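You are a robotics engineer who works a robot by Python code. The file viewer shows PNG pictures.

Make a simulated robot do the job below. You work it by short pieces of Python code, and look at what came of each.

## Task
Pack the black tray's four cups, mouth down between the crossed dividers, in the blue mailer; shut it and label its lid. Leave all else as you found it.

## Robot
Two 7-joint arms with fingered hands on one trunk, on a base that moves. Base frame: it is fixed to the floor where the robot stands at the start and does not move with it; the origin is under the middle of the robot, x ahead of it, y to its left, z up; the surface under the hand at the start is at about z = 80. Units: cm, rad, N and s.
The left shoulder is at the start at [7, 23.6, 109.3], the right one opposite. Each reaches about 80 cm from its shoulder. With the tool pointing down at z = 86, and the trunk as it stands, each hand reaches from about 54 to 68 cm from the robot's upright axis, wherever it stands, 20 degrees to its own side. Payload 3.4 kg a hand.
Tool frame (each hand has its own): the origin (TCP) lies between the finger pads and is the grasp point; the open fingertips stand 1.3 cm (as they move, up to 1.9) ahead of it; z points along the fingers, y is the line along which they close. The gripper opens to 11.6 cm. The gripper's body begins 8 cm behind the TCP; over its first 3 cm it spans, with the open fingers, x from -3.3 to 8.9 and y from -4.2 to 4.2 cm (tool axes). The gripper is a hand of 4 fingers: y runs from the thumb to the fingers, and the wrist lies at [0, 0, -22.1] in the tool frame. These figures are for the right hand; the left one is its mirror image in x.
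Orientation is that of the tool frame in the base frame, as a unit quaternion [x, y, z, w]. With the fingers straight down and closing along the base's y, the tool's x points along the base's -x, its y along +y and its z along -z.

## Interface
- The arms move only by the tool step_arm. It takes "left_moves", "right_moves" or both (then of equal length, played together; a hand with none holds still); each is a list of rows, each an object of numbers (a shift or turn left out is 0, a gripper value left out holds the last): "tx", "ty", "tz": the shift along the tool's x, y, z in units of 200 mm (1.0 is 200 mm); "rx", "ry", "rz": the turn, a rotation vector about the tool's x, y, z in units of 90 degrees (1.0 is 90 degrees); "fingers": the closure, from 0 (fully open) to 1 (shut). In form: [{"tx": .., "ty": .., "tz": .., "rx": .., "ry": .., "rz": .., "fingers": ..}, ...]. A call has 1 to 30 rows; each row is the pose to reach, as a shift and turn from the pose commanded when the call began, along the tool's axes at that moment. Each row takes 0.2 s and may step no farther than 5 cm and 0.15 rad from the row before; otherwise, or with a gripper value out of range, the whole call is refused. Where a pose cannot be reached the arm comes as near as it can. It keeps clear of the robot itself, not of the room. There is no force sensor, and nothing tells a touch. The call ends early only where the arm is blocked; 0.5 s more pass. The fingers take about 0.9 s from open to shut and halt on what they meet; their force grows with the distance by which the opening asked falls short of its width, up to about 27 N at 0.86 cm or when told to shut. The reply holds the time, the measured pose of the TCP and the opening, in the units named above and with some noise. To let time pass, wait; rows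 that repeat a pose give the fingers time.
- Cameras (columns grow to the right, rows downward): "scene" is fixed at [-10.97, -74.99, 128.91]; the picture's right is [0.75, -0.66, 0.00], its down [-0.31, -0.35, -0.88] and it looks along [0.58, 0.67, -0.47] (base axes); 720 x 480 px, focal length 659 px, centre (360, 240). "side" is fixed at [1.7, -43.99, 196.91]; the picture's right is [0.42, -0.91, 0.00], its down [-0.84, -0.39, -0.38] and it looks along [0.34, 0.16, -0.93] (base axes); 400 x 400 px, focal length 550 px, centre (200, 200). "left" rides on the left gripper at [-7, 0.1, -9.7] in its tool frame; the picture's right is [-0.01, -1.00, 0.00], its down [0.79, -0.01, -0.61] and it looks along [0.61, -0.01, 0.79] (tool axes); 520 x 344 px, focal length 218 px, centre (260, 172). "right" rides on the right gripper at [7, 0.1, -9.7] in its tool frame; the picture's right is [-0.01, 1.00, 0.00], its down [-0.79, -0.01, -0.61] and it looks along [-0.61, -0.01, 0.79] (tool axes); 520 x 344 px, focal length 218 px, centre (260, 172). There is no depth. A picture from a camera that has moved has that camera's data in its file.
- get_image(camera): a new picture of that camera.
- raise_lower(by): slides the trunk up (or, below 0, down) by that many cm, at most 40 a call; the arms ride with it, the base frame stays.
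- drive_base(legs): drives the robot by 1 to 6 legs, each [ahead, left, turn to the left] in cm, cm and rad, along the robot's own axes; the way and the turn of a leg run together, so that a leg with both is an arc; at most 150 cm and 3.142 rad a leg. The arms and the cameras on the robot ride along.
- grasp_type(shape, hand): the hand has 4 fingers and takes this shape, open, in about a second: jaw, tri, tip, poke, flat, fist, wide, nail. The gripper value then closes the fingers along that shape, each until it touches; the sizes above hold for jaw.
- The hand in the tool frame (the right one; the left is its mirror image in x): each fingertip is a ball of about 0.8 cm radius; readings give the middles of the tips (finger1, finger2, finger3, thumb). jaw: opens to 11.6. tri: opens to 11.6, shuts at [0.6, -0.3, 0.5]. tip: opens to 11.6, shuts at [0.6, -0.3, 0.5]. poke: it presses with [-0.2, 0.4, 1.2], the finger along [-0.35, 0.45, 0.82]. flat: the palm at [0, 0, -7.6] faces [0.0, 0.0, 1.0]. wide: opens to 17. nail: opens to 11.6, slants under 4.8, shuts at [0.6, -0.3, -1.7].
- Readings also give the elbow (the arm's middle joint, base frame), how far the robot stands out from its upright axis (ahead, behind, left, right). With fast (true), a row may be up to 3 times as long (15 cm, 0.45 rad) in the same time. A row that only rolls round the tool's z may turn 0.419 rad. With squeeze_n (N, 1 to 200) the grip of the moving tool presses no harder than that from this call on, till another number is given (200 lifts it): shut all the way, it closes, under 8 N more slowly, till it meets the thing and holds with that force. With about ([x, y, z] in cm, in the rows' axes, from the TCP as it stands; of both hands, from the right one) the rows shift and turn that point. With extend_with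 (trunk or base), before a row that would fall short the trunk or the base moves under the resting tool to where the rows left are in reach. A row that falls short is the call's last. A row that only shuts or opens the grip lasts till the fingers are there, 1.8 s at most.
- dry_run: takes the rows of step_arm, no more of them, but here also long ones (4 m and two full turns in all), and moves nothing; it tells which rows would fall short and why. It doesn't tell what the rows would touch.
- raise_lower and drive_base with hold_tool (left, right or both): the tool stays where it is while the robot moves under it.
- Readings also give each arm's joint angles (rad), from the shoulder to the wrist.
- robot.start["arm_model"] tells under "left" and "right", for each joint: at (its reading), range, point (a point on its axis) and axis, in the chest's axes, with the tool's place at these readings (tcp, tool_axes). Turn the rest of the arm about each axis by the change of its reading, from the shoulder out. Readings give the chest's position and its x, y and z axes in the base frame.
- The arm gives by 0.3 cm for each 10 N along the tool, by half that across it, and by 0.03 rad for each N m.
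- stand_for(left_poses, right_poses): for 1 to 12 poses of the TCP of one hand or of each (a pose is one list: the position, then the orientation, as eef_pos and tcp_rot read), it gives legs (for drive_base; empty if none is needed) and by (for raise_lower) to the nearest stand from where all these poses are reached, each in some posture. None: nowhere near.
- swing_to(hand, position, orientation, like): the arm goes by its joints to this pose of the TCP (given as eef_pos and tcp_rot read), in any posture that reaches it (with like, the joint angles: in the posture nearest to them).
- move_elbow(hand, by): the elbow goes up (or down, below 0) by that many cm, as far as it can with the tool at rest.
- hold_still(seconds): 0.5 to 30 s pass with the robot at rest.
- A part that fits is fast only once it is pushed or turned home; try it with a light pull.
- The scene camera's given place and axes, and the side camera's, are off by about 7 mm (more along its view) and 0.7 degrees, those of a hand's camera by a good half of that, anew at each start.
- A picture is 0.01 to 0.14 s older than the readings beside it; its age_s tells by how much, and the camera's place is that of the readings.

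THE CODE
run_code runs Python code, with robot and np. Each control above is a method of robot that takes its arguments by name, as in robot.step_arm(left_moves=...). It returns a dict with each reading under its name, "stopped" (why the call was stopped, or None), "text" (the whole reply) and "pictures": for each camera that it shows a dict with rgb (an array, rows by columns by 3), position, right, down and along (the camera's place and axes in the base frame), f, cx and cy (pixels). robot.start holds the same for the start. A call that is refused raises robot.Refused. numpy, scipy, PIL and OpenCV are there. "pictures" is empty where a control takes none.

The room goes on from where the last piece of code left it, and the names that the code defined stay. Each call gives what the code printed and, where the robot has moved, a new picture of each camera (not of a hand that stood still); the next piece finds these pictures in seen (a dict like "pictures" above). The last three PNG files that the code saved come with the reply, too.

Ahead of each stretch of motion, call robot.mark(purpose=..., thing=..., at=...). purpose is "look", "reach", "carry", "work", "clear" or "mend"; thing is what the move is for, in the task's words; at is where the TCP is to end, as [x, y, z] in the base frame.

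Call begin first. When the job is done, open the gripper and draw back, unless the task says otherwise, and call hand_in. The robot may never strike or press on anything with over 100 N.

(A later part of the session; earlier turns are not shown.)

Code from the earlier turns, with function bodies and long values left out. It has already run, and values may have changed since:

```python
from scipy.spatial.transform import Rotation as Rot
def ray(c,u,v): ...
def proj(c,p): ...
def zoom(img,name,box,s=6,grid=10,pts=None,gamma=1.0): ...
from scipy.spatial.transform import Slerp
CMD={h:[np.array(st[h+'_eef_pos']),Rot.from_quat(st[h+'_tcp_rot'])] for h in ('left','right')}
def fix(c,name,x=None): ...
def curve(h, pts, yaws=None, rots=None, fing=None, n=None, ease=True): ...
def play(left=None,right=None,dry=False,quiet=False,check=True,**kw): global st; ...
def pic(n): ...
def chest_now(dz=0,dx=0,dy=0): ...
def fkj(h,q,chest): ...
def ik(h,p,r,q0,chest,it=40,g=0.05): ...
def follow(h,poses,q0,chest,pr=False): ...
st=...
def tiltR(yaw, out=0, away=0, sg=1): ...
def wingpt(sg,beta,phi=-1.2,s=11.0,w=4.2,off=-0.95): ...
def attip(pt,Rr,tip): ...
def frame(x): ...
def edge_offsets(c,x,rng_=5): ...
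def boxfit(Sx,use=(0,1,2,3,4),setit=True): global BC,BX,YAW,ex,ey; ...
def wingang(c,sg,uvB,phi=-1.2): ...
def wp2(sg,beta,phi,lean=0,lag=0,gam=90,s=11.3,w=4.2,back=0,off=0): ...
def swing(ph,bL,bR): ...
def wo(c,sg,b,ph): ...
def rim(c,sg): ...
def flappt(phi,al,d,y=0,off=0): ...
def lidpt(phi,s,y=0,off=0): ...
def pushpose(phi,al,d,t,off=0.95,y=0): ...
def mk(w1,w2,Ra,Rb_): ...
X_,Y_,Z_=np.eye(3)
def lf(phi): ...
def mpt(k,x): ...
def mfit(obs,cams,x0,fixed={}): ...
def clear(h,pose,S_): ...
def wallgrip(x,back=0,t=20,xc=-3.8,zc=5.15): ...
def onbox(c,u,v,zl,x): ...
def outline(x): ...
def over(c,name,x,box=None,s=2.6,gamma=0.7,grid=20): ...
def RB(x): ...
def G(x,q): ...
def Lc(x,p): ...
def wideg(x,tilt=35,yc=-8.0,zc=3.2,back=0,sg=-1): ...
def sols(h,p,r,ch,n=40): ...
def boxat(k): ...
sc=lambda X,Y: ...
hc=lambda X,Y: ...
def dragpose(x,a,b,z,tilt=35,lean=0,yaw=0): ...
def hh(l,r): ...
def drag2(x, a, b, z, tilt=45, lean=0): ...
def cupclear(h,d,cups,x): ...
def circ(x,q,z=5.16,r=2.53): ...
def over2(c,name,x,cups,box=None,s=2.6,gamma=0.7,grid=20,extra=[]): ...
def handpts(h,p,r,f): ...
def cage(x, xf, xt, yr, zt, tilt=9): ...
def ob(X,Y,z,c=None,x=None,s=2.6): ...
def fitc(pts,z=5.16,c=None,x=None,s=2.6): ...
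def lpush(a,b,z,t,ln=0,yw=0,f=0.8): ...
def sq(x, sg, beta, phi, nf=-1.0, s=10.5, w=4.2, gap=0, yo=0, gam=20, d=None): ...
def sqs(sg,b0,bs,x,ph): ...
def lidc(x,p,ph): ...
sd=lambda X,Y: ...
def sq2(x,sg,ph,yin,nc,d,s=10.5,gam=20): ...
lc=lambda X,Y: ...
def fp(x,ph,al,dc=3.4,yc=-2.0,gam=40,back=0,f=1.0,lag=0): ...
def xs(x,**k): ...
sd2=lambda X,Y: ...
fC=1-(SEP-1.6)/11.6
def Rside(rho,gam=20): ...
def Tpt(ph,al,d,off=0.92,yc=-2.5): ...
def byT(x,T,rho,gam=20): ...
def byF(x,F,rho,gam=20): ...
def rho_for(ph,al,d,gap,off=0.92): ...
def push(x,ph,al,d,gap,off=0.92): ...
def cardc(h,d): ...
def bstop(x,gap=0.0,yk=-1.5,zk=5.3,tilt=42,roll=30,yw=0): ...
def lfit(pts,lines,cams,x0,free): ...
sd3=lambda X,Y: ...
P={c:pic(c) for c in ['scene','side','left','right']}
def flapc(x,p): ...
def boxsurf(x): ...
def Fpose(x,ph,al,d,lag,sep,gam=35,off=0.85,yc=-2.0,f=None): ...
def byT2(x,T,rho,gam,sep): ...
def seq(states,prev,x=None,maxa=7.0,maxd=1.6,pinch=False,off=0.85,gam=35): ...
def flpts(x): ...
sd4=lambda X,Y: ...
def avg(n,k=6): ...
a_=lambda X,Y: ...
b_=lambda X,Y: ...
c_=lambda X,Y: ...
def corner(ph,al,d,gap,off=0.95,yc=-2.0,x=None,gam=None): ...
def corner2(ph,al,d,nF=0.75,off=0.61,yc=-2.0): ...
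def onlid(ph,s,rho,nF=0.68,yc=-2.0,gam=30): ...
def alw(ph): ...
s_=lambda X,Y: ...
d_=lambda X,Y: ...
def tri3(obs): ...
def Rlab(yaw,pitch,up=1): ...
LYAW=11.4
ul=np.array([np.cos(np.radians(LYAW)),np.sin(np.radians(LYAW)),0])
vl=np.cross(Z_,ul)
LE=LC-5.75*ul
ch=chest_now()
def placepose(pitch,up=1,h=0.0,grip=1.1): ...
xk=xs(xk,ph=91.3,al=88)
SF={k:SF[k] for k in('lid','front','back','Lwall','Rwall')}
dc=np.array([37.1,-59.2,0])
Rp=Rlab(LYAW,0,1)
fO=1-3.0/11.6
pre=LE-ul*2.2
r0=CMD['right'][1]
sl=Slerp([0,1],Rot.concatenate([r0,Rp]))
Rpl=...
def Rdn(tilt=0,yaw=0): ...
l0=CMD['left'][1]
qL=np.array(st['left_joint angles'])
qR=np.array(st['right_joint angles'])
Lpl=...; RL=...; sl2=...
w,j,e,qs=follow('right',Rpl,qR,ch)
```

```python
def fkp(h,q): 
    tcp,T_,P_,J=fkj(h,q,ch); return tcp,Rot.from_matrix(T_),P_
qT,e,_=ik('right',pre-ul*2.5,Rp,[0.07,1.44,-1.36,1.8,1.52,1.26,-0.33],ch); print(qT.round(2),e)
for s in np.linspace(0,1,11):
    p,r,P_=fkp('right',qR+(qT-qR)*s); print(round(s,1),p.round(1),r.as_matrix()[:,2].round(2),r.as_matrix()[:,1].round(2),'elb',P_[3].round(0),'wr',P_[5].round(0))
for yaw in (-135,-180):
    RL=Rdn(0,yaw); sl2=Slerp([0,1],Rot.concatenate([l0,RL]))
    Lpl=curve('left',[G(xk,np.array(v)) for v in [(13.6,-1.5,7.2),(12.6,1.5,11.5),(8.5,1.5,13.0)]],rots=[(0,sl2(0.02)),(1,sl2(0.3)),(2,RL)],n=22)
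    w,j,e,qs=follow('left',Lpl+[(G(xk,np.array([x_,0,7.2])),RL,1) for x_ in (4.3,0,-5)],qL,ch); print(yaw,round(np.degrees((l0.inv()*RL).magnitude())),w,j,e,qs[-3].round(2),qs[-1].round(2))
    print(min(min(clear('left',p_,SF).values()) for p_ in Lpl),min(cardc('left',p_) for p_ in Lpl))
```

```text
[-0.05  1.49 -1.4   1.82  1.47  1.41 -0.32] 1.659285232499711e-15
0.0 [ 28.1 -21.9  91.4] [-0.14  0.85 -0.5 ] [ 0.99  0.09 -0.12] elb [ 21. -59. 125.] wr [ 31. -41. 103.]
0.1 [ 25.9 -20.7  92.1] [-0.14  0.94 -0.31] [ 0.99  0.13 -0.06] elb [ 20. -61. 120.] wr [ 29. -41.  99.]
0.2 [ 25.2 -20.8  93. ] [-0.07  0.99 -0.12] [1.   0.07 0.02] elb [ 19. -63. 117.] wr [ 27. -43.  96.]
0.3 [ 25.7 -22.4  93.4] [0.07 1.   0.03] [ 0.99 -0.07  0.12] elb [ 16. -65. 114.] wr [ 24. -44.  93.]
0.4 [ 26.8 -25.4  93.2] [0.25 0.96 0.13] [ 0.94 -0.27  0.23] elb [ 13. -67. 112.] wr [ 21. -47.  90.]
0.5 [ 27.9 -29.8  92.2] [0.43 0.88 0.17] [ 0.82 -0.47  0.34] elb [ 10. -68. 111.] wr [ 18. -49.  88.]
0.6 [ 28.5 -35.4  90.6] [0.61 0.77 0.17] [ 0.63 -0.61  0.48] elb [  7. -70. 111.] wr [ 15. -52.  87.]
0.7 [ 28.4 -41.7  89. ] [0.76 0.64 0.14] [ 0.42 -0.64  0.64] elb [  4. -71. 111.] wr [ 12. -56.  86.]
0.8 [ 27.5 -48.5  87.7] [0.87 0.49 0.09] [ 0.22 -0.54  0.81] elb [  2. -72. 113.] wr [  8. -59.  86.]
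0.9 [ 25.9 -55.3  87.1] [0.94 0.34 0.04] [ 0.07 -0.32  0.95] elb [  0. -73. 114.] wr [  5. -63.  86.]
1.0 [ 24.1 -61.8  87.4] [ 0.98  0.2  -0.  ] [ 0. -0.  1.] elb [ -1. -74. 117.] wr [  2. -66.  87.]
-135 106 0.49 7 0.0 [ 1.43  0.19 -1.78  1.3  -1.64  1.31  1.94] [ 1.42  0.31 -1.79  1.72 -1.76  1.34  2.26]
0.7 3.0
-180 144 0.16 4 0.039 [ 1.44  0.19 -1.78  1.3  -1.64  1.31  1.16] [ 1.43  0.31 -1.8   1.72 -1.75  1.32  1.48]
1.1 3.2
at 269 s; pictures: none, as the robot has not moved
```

```python
def resample(poses,n=None,dmax=3.6,amax=0.13):
    Pp=np.array([p[0] for p in poses]); Rr=Rot.concatenate([p[1] for p in poses])
    c=np.r_[0,np.cumsum(np.maximum(np.linalg.norm(np.diff(Pp,axis=0),axis=1)/dmax,(Rr[:-1].inv()*Rr[1:]).magnitude()/amax))]
    k=n or int(np.ceil(c[-1]))+1; w=np.ones(k); w[0]=0.55; w[-1]=0.45; t=np.cumsum(w)/w.sum()*c[-1]
    return [poses[min(len(poses)-1,int(round(np.interp(x,c,np.arange(len(poses))))))] for x in t]
ss=np.linspace(0,1,301); pa,ra,_=fkp('right',qR); dp=CMD['right'][0]-pa; dr=CMD['right'][1]*ra.inv(); dense=[]
for s in ss:
    p,r,_=fkp('right',qR+(qT-qR)*s)
    p=p+dp*(1-s)+np.array([-2.5,-3.5,3.0])*np.sin(np.pi*s)**1.0*np.array([1,1-s,1]); r=Rot.from_rotvec(dr.as_rotvec()*(1-s))*r
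    dense.append((p,r,fC if s<0.5 else fO))
for s in np.linspace(0,1,21)[1:]: dense.append((pre-ul*2.5*(1-s),Rp,fO))
Rpl=resample(dense); print(len(Rpl))
for p_ in Rpl: print(p_[0].round(1),min(clear('right',p_,SF).items(),key=lambda t:t[1]),(lambda c:(c[0][:,2]-c[1]).min().round(1))(handpts('right',*p_)))
w,j,e,qs=follow('right',Rpl,qR,ch); print(w,j,e,qs[-1].round(2))
RL=Rdn(0,-180); sl2=Slerp([0,1],Rot.concatenate([l0,RL]))
Lpl=curve('left',[G(xk,np.array(v)) for v in [(13.3,-1.5,7.2),(10.5,2,12),(7.5,1.5,13.0)]],rots=[(0,sl2(0.02)),(1,sl2(0.2)),(2,RL)],n=len(Rpl))
w,j,e,qs=follow('left',Lpl,qL,ch); print(w,j,e,qs[-1].round(2),max((a[1].inv()*b[1]).magnitude() for a,b in zip(Lpl[:-1],Lpl[1:])))
print([min(clear('left',p_,SF).values()) for p_ in Lpl],min(cardc('left',p_) for p_ in Lpl),min(hh(a,b) for a,b in zip(Lpl,Rpl)))
play(left=Lpl,right=Rpl,dry=True)
```

```text
24
[ 27.1 -21.7  91.8] ('lid', 2.5) 88.8
[ 25.4 -21.6  92.7] ('lid', 3.6) 89.8
[ 24.3 -21.9  93.8] ('lid', 4.8) 91.0
[ 23.7 -22.5  94.7] ('front', 5.1) 91.0
[ 23.6 -23.5  95.5] ('front', 5.5) 90.8
[ 23.7 -24.7  95.9] ('front', 5.9) 89.7
[ 24.1 -26.3  96. ] ('front', 6.6) 88.6
[ 24.5 -28.1  95.9] ('front', 6.9) 87.6
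[ 25.  -30.1  95.5] ('front', 6.1) 86.7
[ 25.5 -32.2  94.9] ('front', 5.3) 85.8
[ 25.9 -34.4  94.3] ('front', 4.9) 85.1
[ 26.1 -36.7  93.5] ('front', 5.5) 84.4
[ 26.3 -39.2  92.6] ('front', 7.1) 83.8
[ 26.4 -41.6  91.8] ('disp', 8.2) 83.3
[ 26.3 -44.   90.9] ('disp', 6.8) 82.9
[ 26.2 -46.3  90.2] ('label', 5.9) 82.6
[ 26.  -48.7  89.5] ('disp', 4.5) 82.3
[ 25.8 -51.1  88.9] ('disp', 3.5) 82.1
[ 25.4 -53.5  88.4] ('label', 2.1) 82.0
[ 25.1 -55.9  87.9] ('label', 2.1) 82.0
[ 24.7 -58.   87.7] ('label', 2.7) 81.8
[ 24.3 -60.3  87.4] ('label', 3.5) 81.8
[ 24.9 -61.6  87.4] ('label', 3.3) 81.9
[ 26.5 -61.3  87.4] ('label', 2.1) 81.9
0.2 3 0.0 [-0.18  1.46 -1.18  1.82  1.48  1.32 -0.32]
0.51 7 0.0 [ 1.55  0.2  -1.75  1.23 -1.53  1.39  1.05] 0.12130482221101341
[0.7, 2.2, 3.3, 4.3, 4.8, 5.0, 5.0, 5.0, 4.9, 4.9, 4.9, 4.9, 4.9, 4.9, 4.9, 4.9, 5.0, 5.0, 5.0, 5.1, 5.2, 5.2, 5.3, 5.4] 3.4 8.9
every row is in reach
left fingertips at the last pose, as now bent (base frame): [[39.6, -15.9, 92.7], [40.0, -19.7, 92.7], [41.0, -19.6, 92.7], [40.5, -15.9, 92.8]]
right fingertips at the last pose, as now bent (base frame): [[26.7, -59.3, 90.6], [27.4, -63.0, 90.7], [27.3, -63.1, 84.2], [26.7, -59.4, 84.2]]
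at 269 s; pictures: scene, side
```

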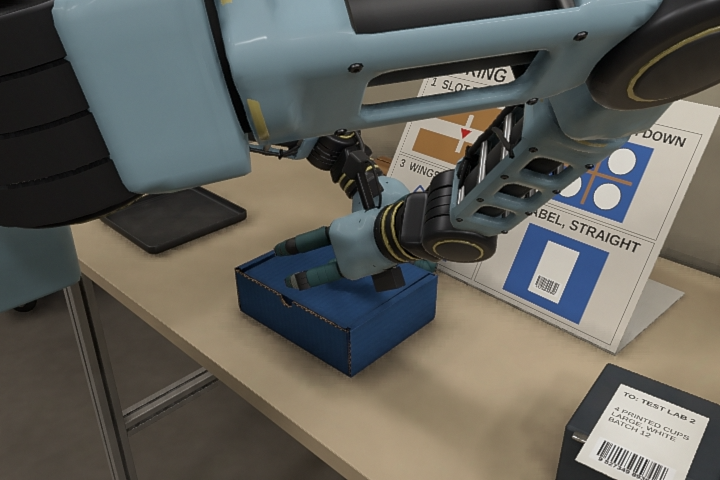

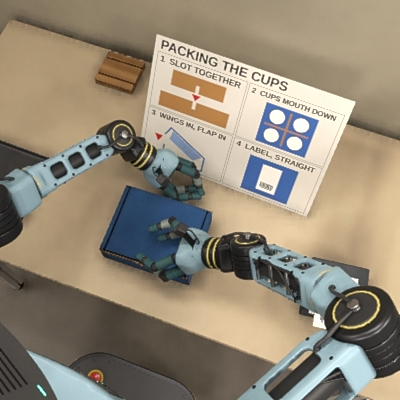

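```python
robot.mark(purpose="reach",thing="label",at=[float(v) for v in Rpl[-1][0]])
play(left=Lpl,right=Rpl)
for n in ['side','right','left','scene']: P[n]=pic(n)
lab=np.array([LE+a*ul+b*vl for a in (0,2.4,11.5) for b in (-3.85,0,3.85)])
zoom(P['right'],'a.png',(0,0,520,344),2.6,20,pts=proj(fix(P['right'],'right'),lab),gamma=0.7)
zoom(P['side'],'b.png',(270,240,400,400),6,10,pts=proj(fix(P['side'],'side'),lab),gamma=0.7)
```

```text
left pos [40.23, -17.67, 93.15] err [-0.15  0.15  0.02] rerr [-0.1  0.1  0.1] open 0.0 q [1.412, 0.225, -1.543, 1.248, -1.714, 1.508, 1.049] elbow [20.09, 5.9, 117.58]
right pos [26.55, -61.26, 87.26] err [ 0.02  0.   -0.12] rerr [-0.2  0.1  0.1] open 2.96 q [0.304, 1.471, -1.693, 1.819, 1.518, 1.36, -0.333] elbow [-0.02, -73.52, 116.54]
t 275.2 stopped None base [-12.15, -23.69, 0.074] chest [-11.63, -23.88, 121.76]
at 275 s; pictures: scene, right, left, side, a.png, b.png
```

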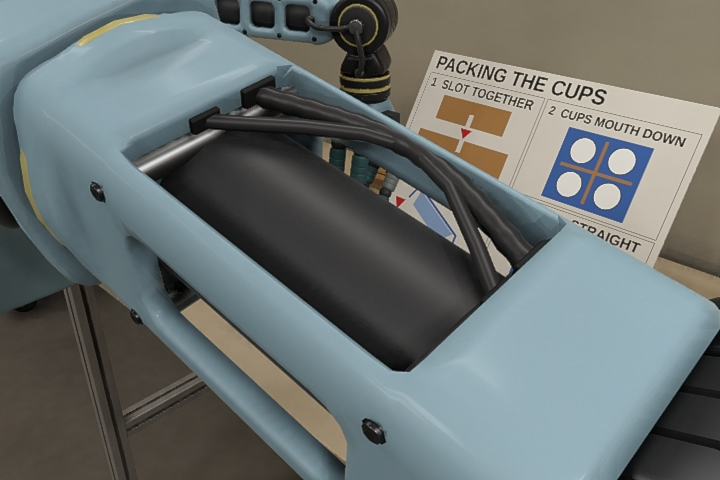

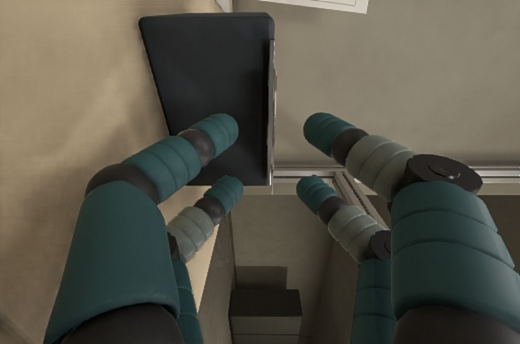

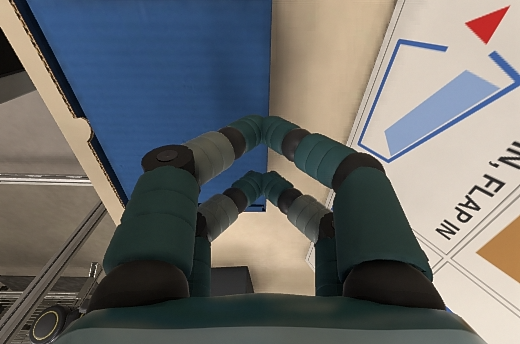

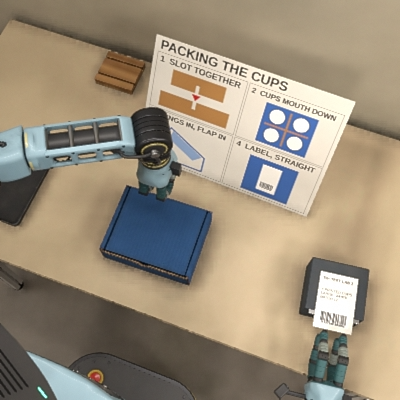

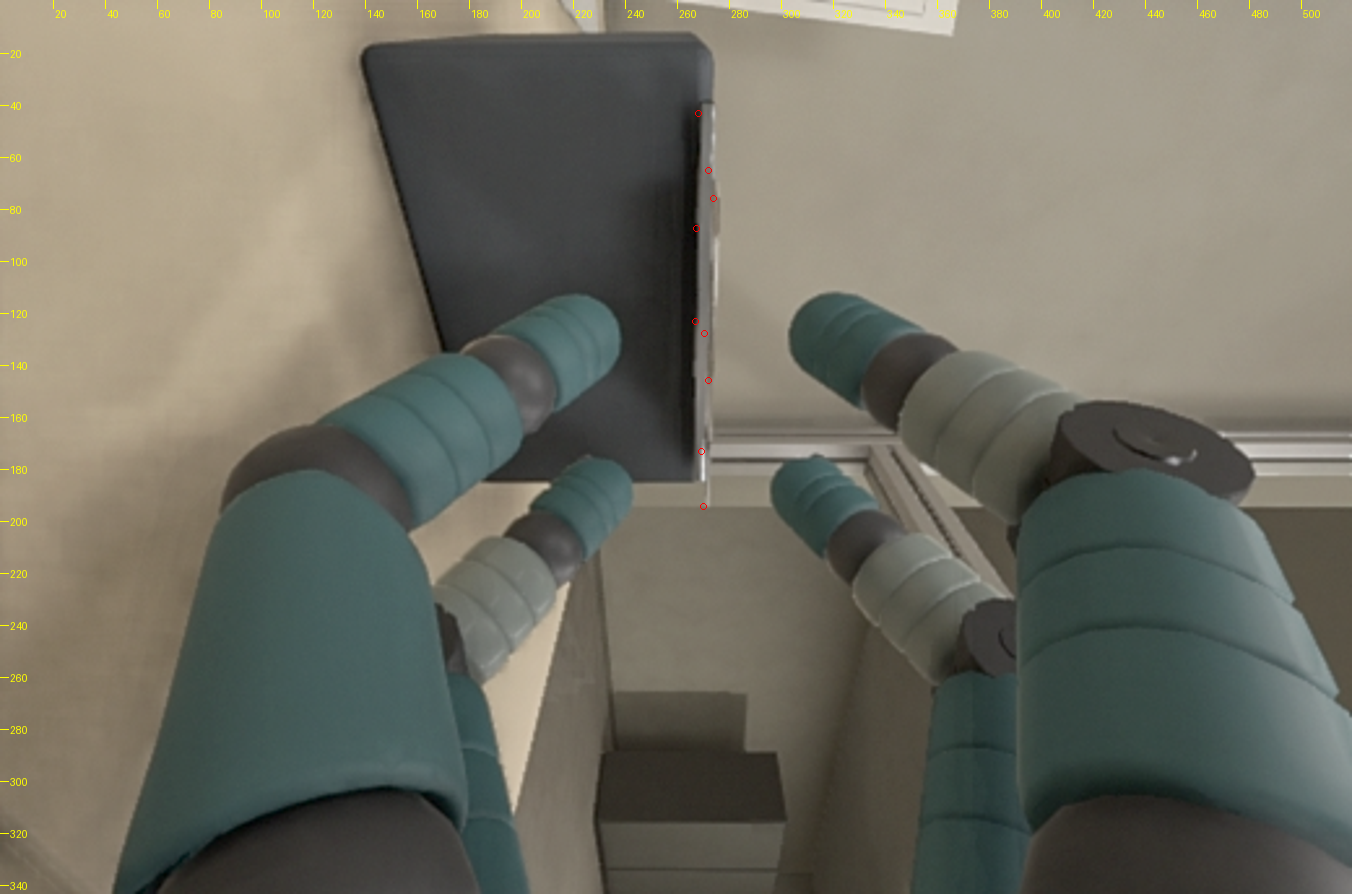

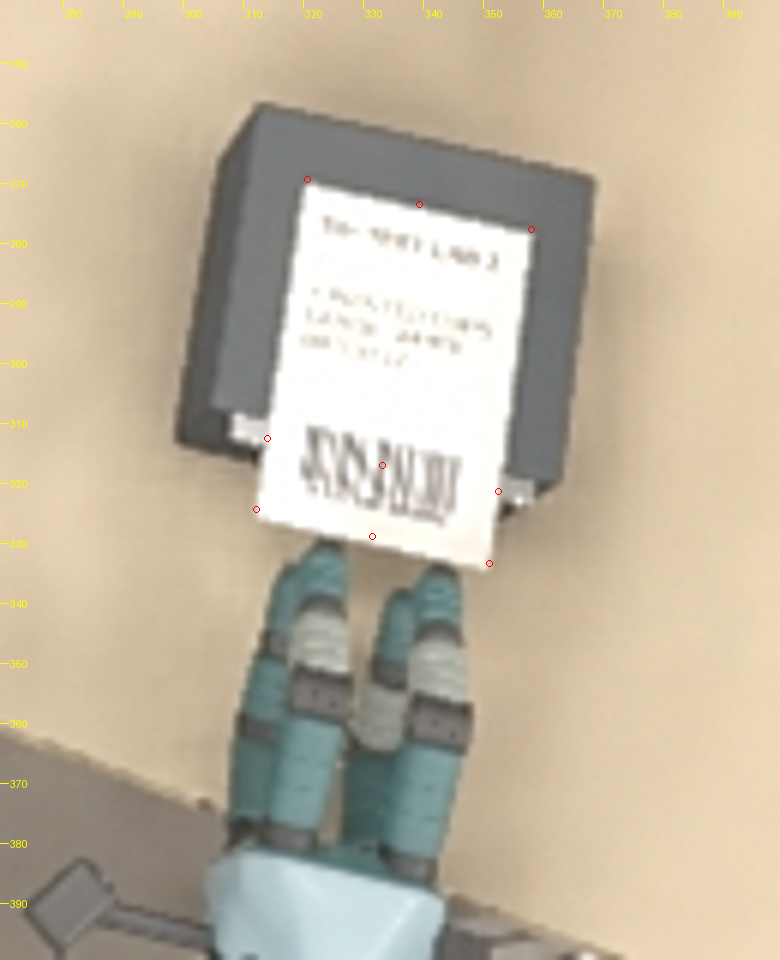

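```python
GR=1.15
pg=LE+ul*(GR-0.42)+Z_*0.17
robot.mark(purpose="reach",thing="label",at=[float(v) for v in pg])
play(right=[((CMD['right'][0]+pg)/2+Z_*0.08,Rp,fO),(pg,Rp,fO),(pg,Rp,1.0)],squeeze_n=20)
print(np.array(st['right_fingertips'])); G0=(np.array(st['right_eef_pos']),Rot.from_quat(st['right_tcp_rot']))
far=LE+ul*11.5+Z_*0.17
def peel(th,h=0.0):
    r=Rlab(LYAW,th,1); return far+Z_*h-r.apply([0,0,11.5-GR+0.42]),r,1.0
robot.mark(purpose="work",thing="peel the label off its dispenser",at=[float(v) for v in peel(12)[0]])
play(right=[peel(3),peel(7),peel(12)])
for n in ['side','right']: P[n]=pic(n)
zoom(P['right'],'a.png',(0,0,520,344),2.6,20,gamma=0.7)
zoom(P['side'],'b.png',(270,240,400,400),6,10,pts=proj(fix(P['side'],'side'),lab),gamma=0.7)
```

```text
right pos [29.64, -60.56, 87.48] err [ 0.24  0.12 -0.07] rerr [-0.3 -0.   0.1] open 0.0 q [0.344, 1.452, -1.646, 1.808, 1.546, 1.281, -0.339] elbow [0.59, -73.61, 116.16]
t 277.9 stopped None base [-12.14, -23.69, 0.074] chest [-11.57, -23.91, 121.85]
[[ 1.85  0.5   0.48]
 [-1.87  0.47  0.44]
 [-1.99 -0.66  0.35]
 [ 1.83 -0.4   0.22]]
right pos [29.68, -60.64, 89.68] err [ 0.05 -0.   -0.11] rerr [-0.1  0.1 -0.1] open 0.0 q [0.384, 1.676, -1.599, 2.061, 1.669, 1.0, -0.405] elbow [-1.44, -74.28, 121.9]
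t 279.2 stopped None base [-12.15, -23.69, 0.074] chest [-11.62, -23.95, 121.84]
at 279 s; pictures: scene, right, side, a.png, b.png
```

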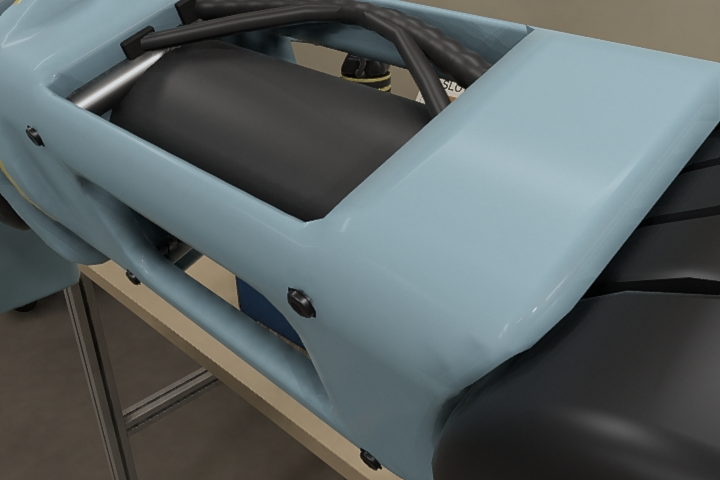

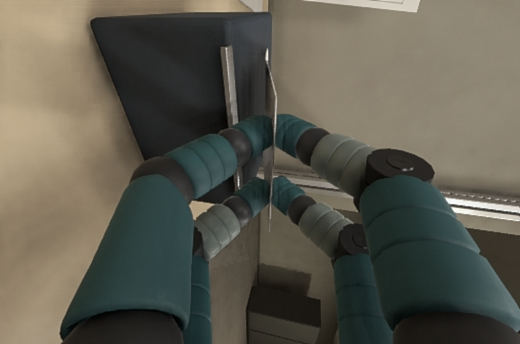

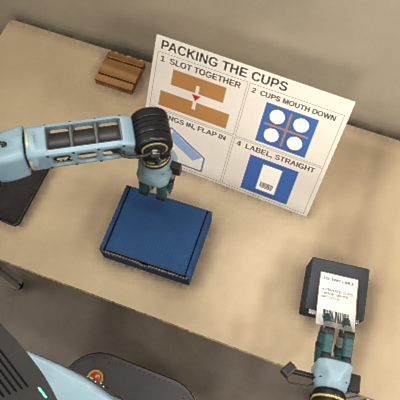

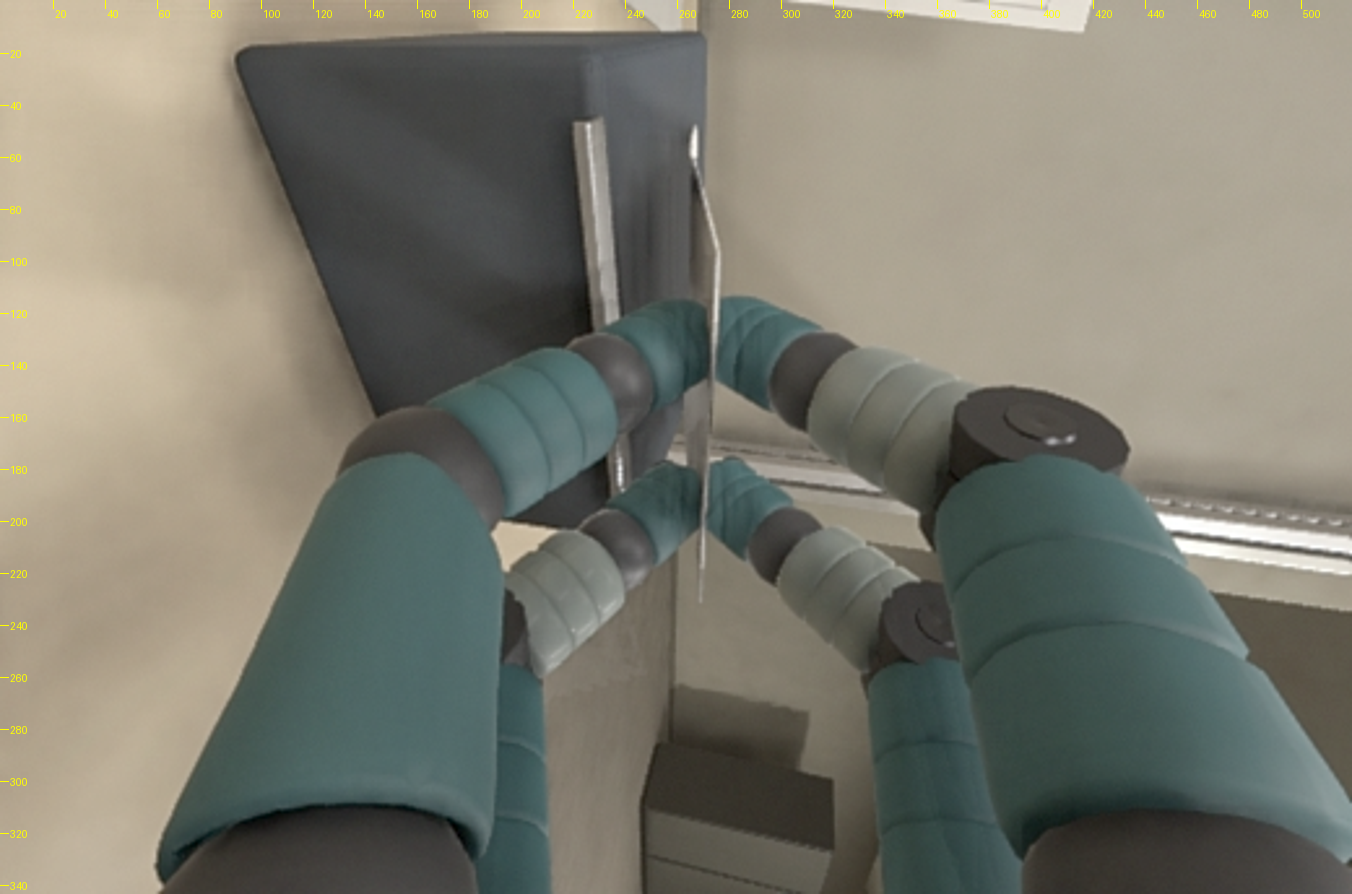

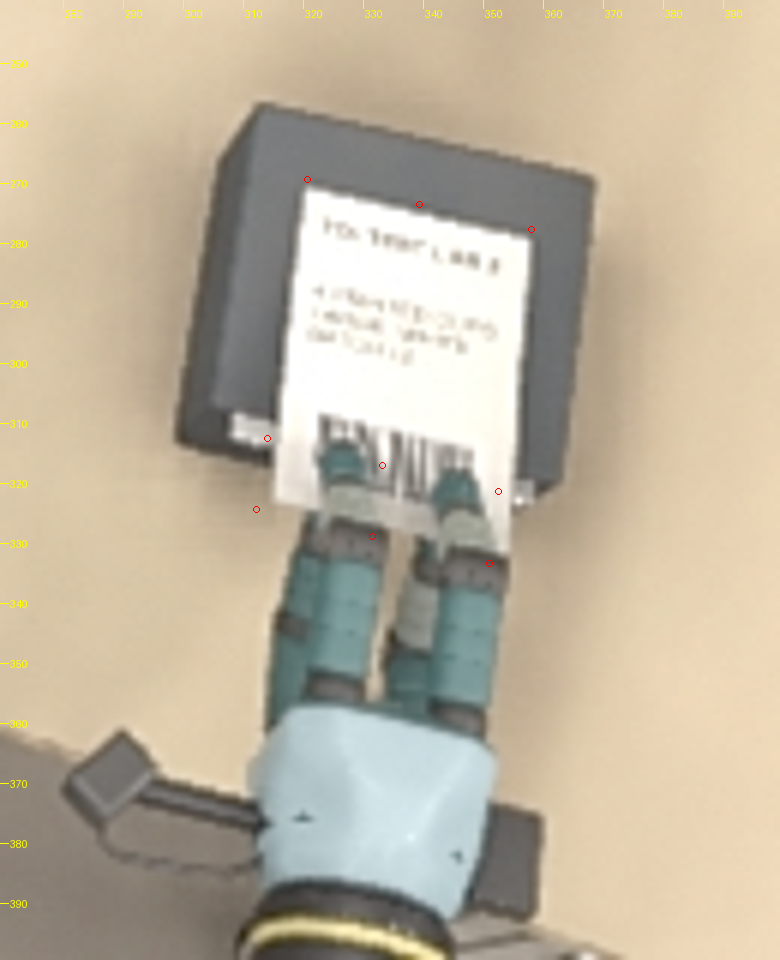

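```python
a=peel(14,1.2); b=peel(14,3.0); c=peel(14,5.0)
pl=[a,(b[0]+[-0.2,0.3,0],b[1],1.0),(c[0]+[-0.8,1.2,0],c[1],1.0)]
robot.mark(purpose="carry",thing="label",at=[float(v) for v in pl[-1][0]])
play(right=pl)
for n in ['side','right']: P[n]=avg(n,3)
zoom(P['right'],'a.png',(180,0,360,260),4,10,gamma=0.7)
zoom(P['side'],'b.png',(270,240,400,400),6,10,gamma=0.9)
```

```text
right pos [29.12, -59.41, 95.14] err [ 0.2   0.01 -0.02] rerr [ 0.  -0.1 -0.1] open 0.0 q [0.408, 1.876, -1.548, 2.286, 1.749, 0.911, -0.459] elbow [-3.57, -73.61, 126.78]
t 280.4 stopped None base [-12.14, -23.69, 0.074] chest [-11.71, -23.94, 121.76]
at 280 s; pictures: scene, right, side, a.png, b.png
```

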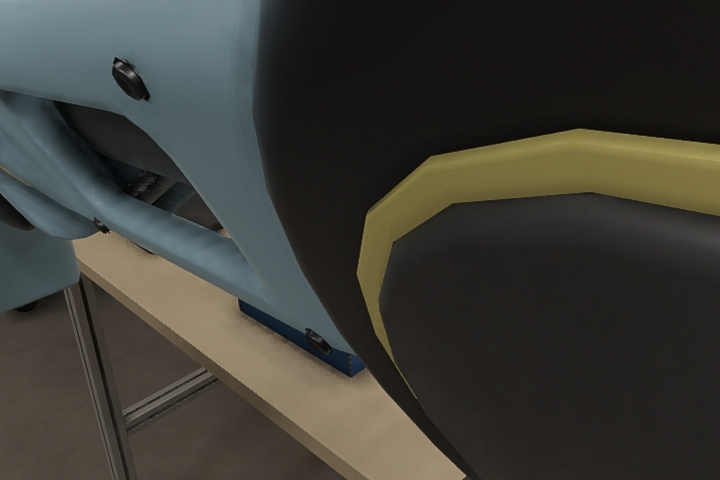

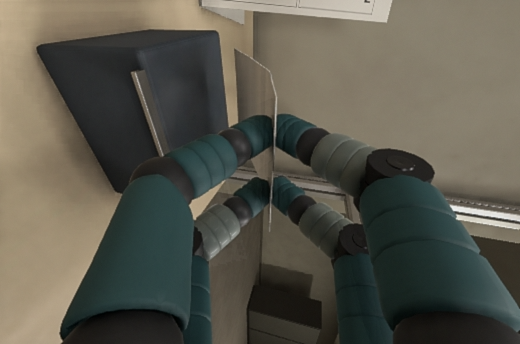

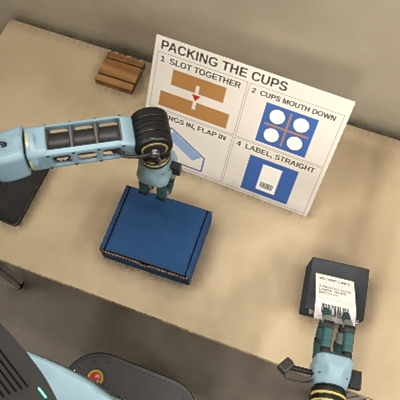

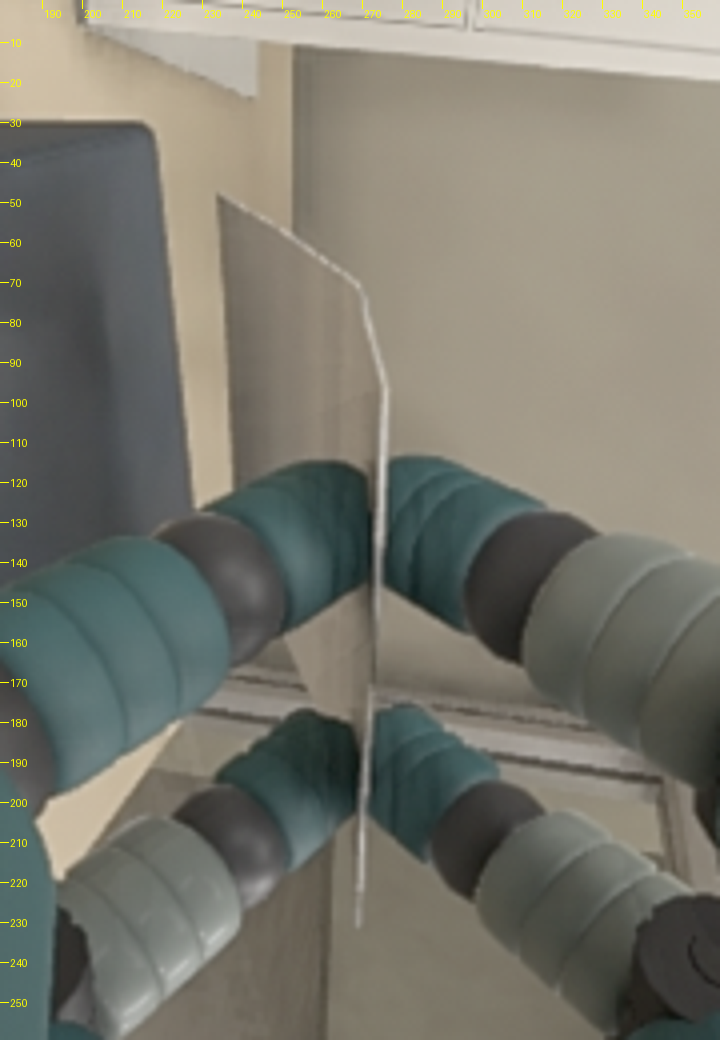

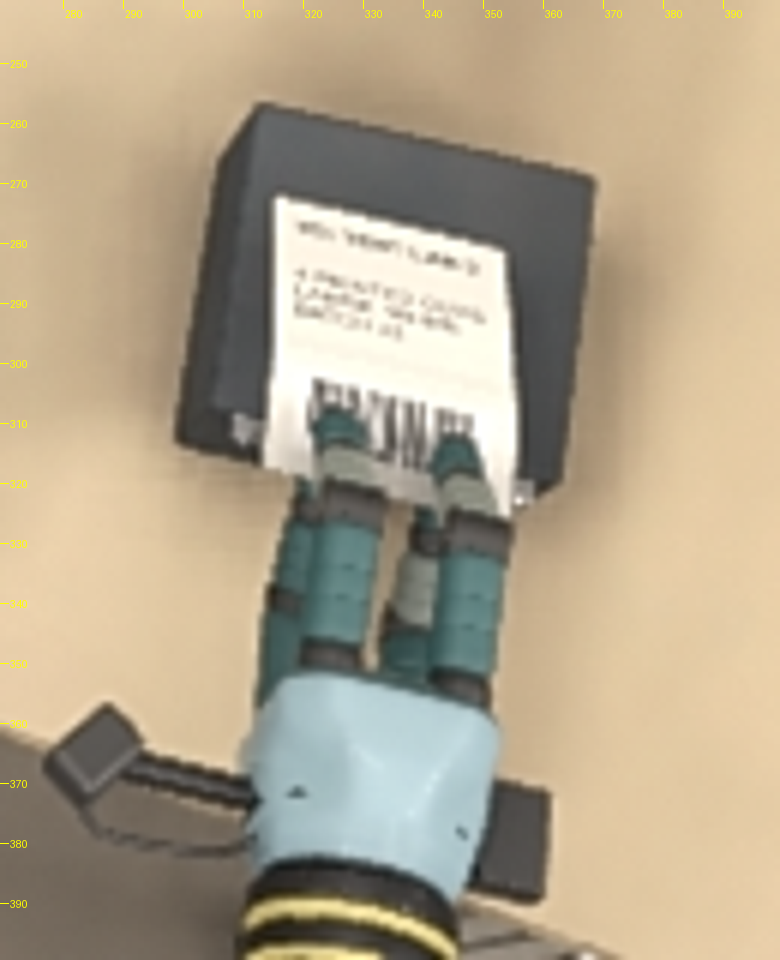

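```python
pT=np.array(st['right_eef_pos']); rT=Rot.from_quat(st['right_tcp_rot'])
cR=fix(P['right'],'right'); cD=fix(P['side'],'side')
def toolray(c,u,v,xt_):
    o,d=ray(c,u,v); o=rT.inv().apply(o-pT); d=rT.inv().apply(d); return o+d*(xt_-o[0])/d[0]
e_=lambda X,Y:(270+X/6,240+Y/6); f_=lambda X,Y:(180+X/4,Y/4)
for xt_ in (3.7,3.85,4.0):
    V_=np.array([toolray(cR,*f_(*uv),xt_) for uv in [(373,690),(386,385),(362,287),(218,194)]]); print(xt_,V_.round(2).tolist(),np.linalg.norm(np.diff(V_,axis=0),axis=1).round(2))
print('near right corner',toolray(cR,*f_(358,926),-3.85).round(2))
p_,e=tri3([(cR,f_(218,194)),(cD,e_(275,196))]); print('far left',rT.inv().apply(p_-pT).round(2),p_,e)
p_,e=tri3([(cR,f_(358,926)),(cD,e_(515,520))]); print('near right',rT.inv().apply(p_-pT).round(2),p_,e)
p_,e=tri3([(cR,f_(373,690)),(cD,e_(263,467))]); print('near left',rT.inv().apply(p_-pT).round(2),p_,e)
```

```text
3.7 [[3.7, -0.37, -4.99], [3.7, -0.01, 0.12], [3.7, -0.12, 4.24], [3.7, -2.94, 12.6]] [5.12 4.13 8.82]
3.85 [[3.85, -0.38, -5.19], [3.85, -0.04, -0.34], [3.85, -0.14, 3.58], [3.85, -2.82, 11.51]] [4.86 3.92 8.37]
4.0 [[4.0, -0.4, -5.38], [4.0, -0.07, -0.79], [4.0, -0.17, 2.92], [4.0, -2.71, 10.43]] [4.6  3.71 7.93]
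near right corner [-3.85 -0.18 -0.84]
far left [ 4.05 -2.66 10.04] [ 37.26 -53.65  90.15] [ 0.   0.1 -0.3 -0.1]
near right [-3.93 -0.17 -0.78] [ 29.11 -63.42  95.16] [-0.   0.1 -0.1 -0.2]
near left [ 1.96 -0.2  -2.56] [ 26.25 -57.99  95.56] [ 0.3 -2.8  9.2 10.2]
at 280 s; pictures: none, as the robot has not moved
```

```python
P['left']=avg('left',3); xt=xs(xk,ph=91.3,al=88)
lidp=np.array([mpt(('l',s,y),xt) for s in (0,5,10,15) for y in(-8.88,8.88)])
over2('side','a.png',xt,[],box=(90,170,230,300),s=7.5,grid=10,gamma=0.6,extra=[lidp])
over2('left','b.png',xt,[],s=2.6,gamma=0.6,extra=[lidp])
FE=np.array([0.1,-2.65,10.08])
def byfar(xf,yf,zf,pitch=14,dyaw=0):
    r=Rlab(xk[5]+dyaw,pitch,1); return G(xk,np.array([xf,yf,zf]))-r.apply(FE),r,1.0
hov=byfar(5.85,0,7.7)
print(hov[0],Lc(xk,hov[0]))
r0=CMD['right'][1]
Cpl=curve('right',[(31.0,-52,95.0),(32.5,-42,94.2),(31.5,-30,93.8),hov[0]+[0.2,-2.5,0.4],hov[0]],rots=[(1,Rlab(10,11,1)),(4,hov[1])])
print(len(Cpl)); w,j,e,qs=follow('right',Cpl,np.array(st['right_joint angles']),chest_now()); print(w,j,e); print(np.array(qs).round(2))
print([round((p_[0]+p_[1].apply(FE))[2],1) for p_ in Cpl]); print([min(clear('right',p_,SF).values()) for p_ in Cpl])
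play(right=Cpl,dry=True)
```

```text
[ 29.79488007 -20.44197387  92.83985638] [-3.2894879  -0.1        12.70985638]
13
0.13 4 0.0
[[ 0.39  1.84 -1.51  2.31  1.81  0.91 -0.54]
 [ 0.39  1.75 -1.47  2.35  1.93  0.93 -0.7 ]
 [ 0.38  1.65 -1.43  2.38  2.03  0.97 -0.85]
 [ 0.37  1.52 -1.39  2.38  2.11  1.01 -1.  ]
 [ 0.35  1.39 -1.36  2.37  2.17  1.06 -1.13]
 [ 0.32  1.25 -1.33  2.36  2.21  1.11 -1.26]
 [ 0.28  1.11 -1.29  2.35  2.24  1.16 -1.4 ]
 [ 0.24  0.95 -1.24  2.32  2.25  1.21 -1.53]
 [ 0.18  0.79 -1.2   2.28  2.23  1.23 -1.65]
 [ 0.12  0.63 -1.17  2.22  2.19  1.24 -1.75]
 [ 0.06  0.47 -1.15  2.15  2.13  1.24 -1.83]
 [ 0.02  0.32 -1.14  2.06  2.06  1.23 -1.88]
 [-0.01  0.24 -1.12  2.01  2.02  1.21 -1.9 ]]
[np.float64(90.2), np.float64(90.2), np.float64(90.2), np.float64(90.0), np.float64(89.8), np.float64(89.6), np.float64(89.5), np.float64(89.3), np.float64(89.1), np.float64(88.9), np.float64(88.6), np.float64(88.1), np.float64(87.8)]
[4.9, 4.1, 4.6, 5.3, 7.3, 9.7, 6.8, 4.4, 3.4, 3.3, 3.1, 2.7, 2.5]
every row is in reach
right fingertips at the last pose, as now bent (base frame): [[30.1, -18.5, 93.2], [30.5, -22.3, 93.2], [30.1, -22.3, 92.2], [29.8, -18.7, 92.3]]
at 280 s; pictures: scene, side, a.png, b.png
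```

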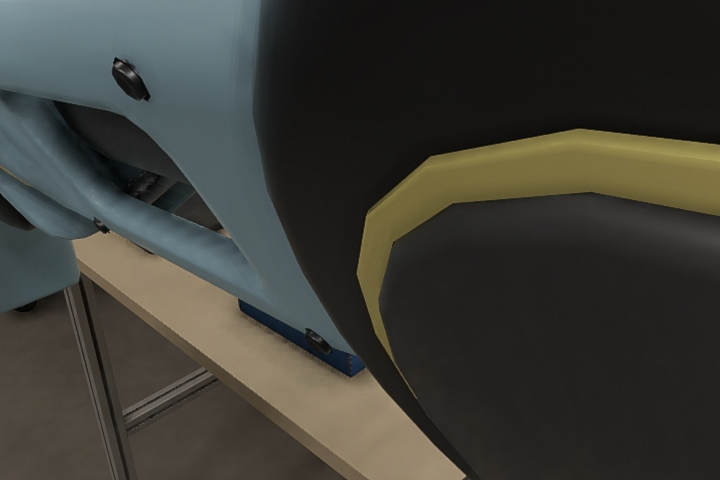

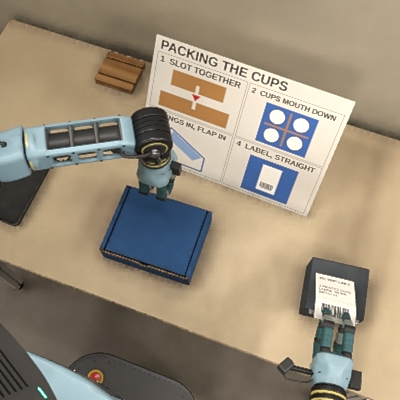

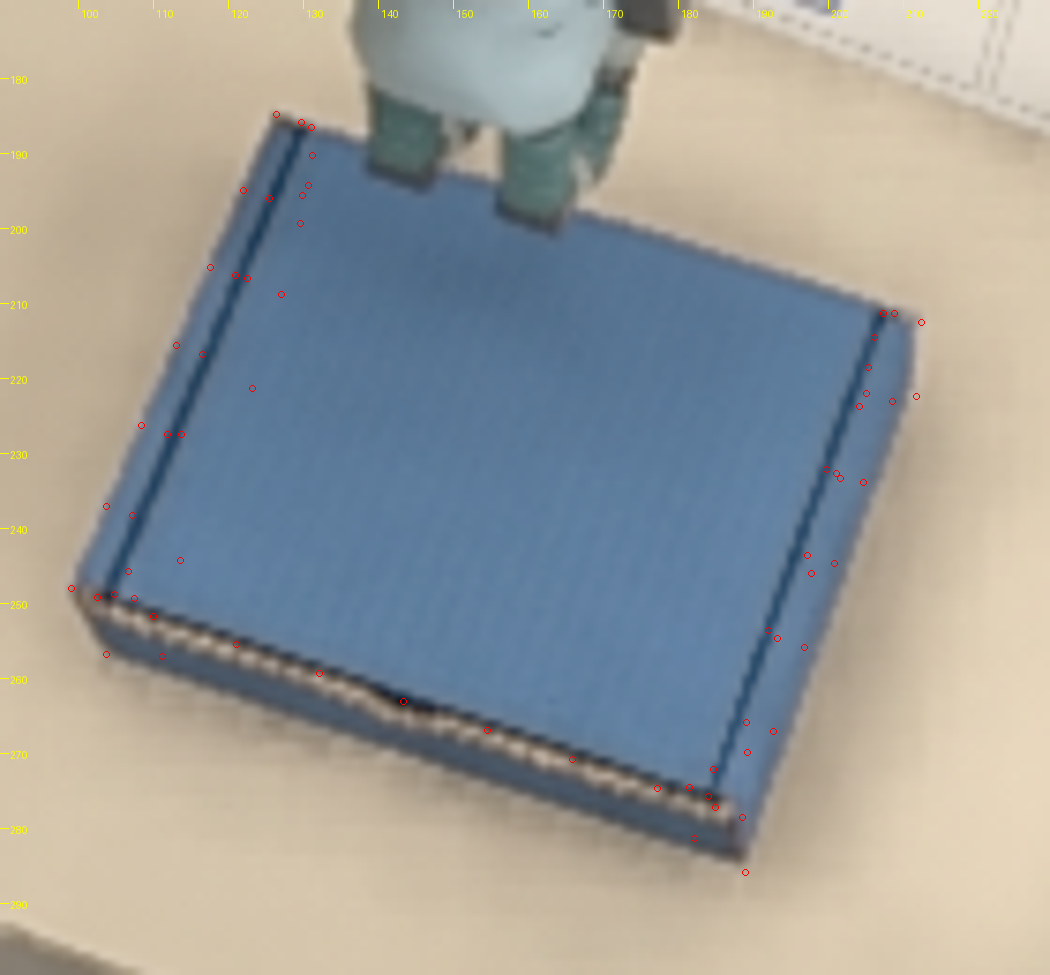

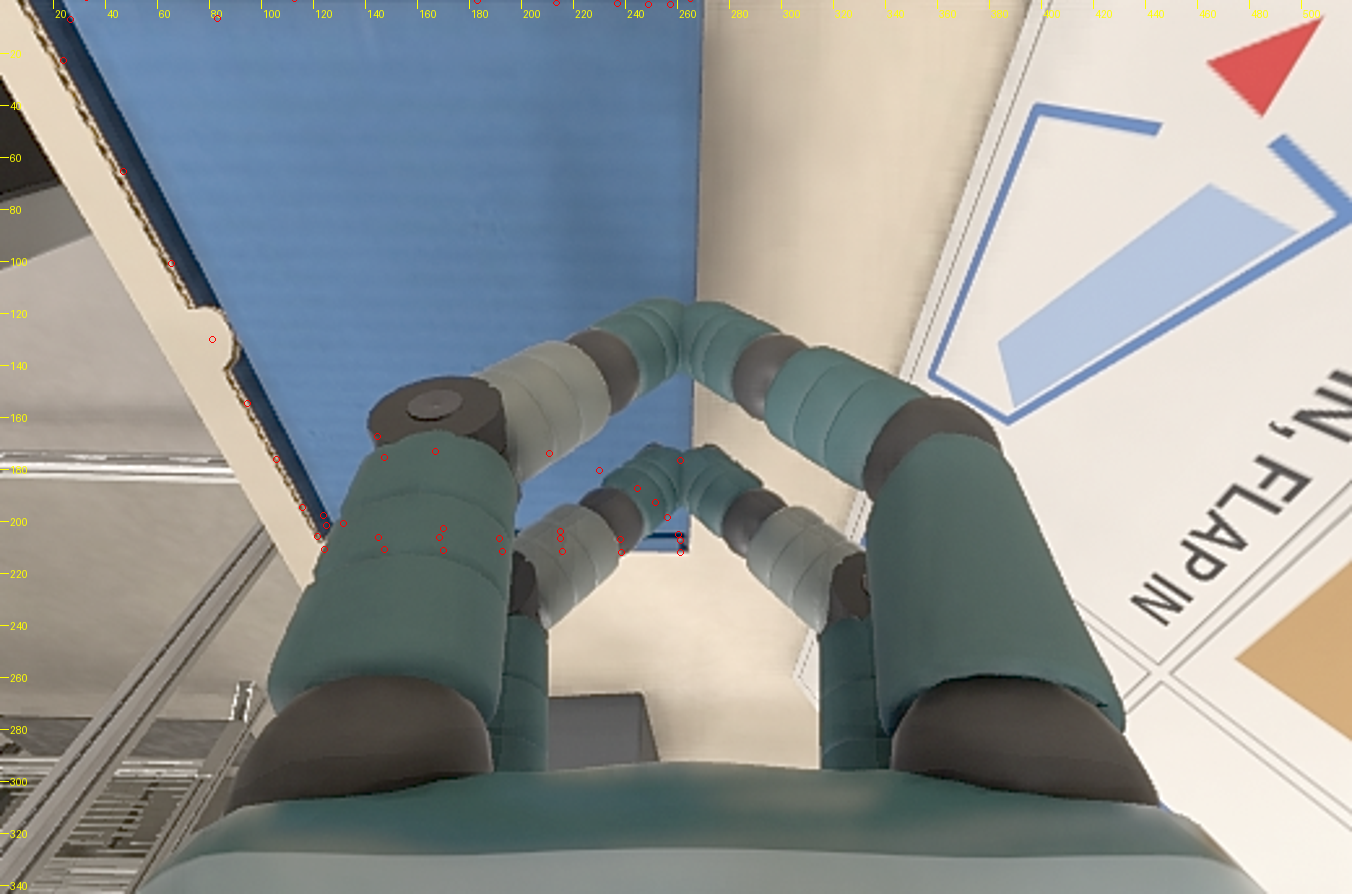

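```python
hov=byfar(5.85,0,8.4)
Cpl=curve('right',[(31.0,-52,95.2),(32.5,-42,94.6),(31.5,-30,94.3),hov[0]+[0.2,-2.5,0.3],hov[0]],rots=[(1,Rlab(10,11,1)),(4,hov[1])])
robot.mark(purpose="carry",thing="label",at=[float(v) for v in hov[0]])
play(right=Cpl)
for n in ['side','right','left','scene']: P[n]=avg(n,3)
pT=np.array(st['right_eef_pos']); rT=Rot.from_quat(st['right_tcp_rot'])
labm=np.array([pT+rT.apply([x_,y_,z_]) for x_ in(-3.85,3.85) for y_,z_ in((-0.1,-0.7),(-0.15,3.2),(-2.65,10.08))])
zoom(P['side'],'a.png',(90,170,230,300),7.5,10,pts=proj(fix(P['side'],'side'),labm),gamma=0.9)
zoom(P['left'],'b.png',(0,0,520,344),2.6,20,pts=proj(fix(P['left'],'left'),labm),gamma=0.9)
zoom(P['right'],'c.png',(0,0,520,344),2.6,20,pts=proj(fix(P['right'],'right'),labm),gamma=0.7)
```

```text
right pos [29.67, -20.45, 93.49] err [-0.12 -0.01 -0.05] rerr [-0.1 -0.  -0.1] open 0.0 q [0.457, 0.363, -1.524, 2.035, 2.29, 1.581, -1.682] elbow [9.16, -53.03, 97.76]
t 283.5 stopped None base [-12.15, -23.69, 0.074] chest [-11.59, -23.65, 121.82]
at 284 s; pictures: scene, right, side, a.png, b.png, c.png
```

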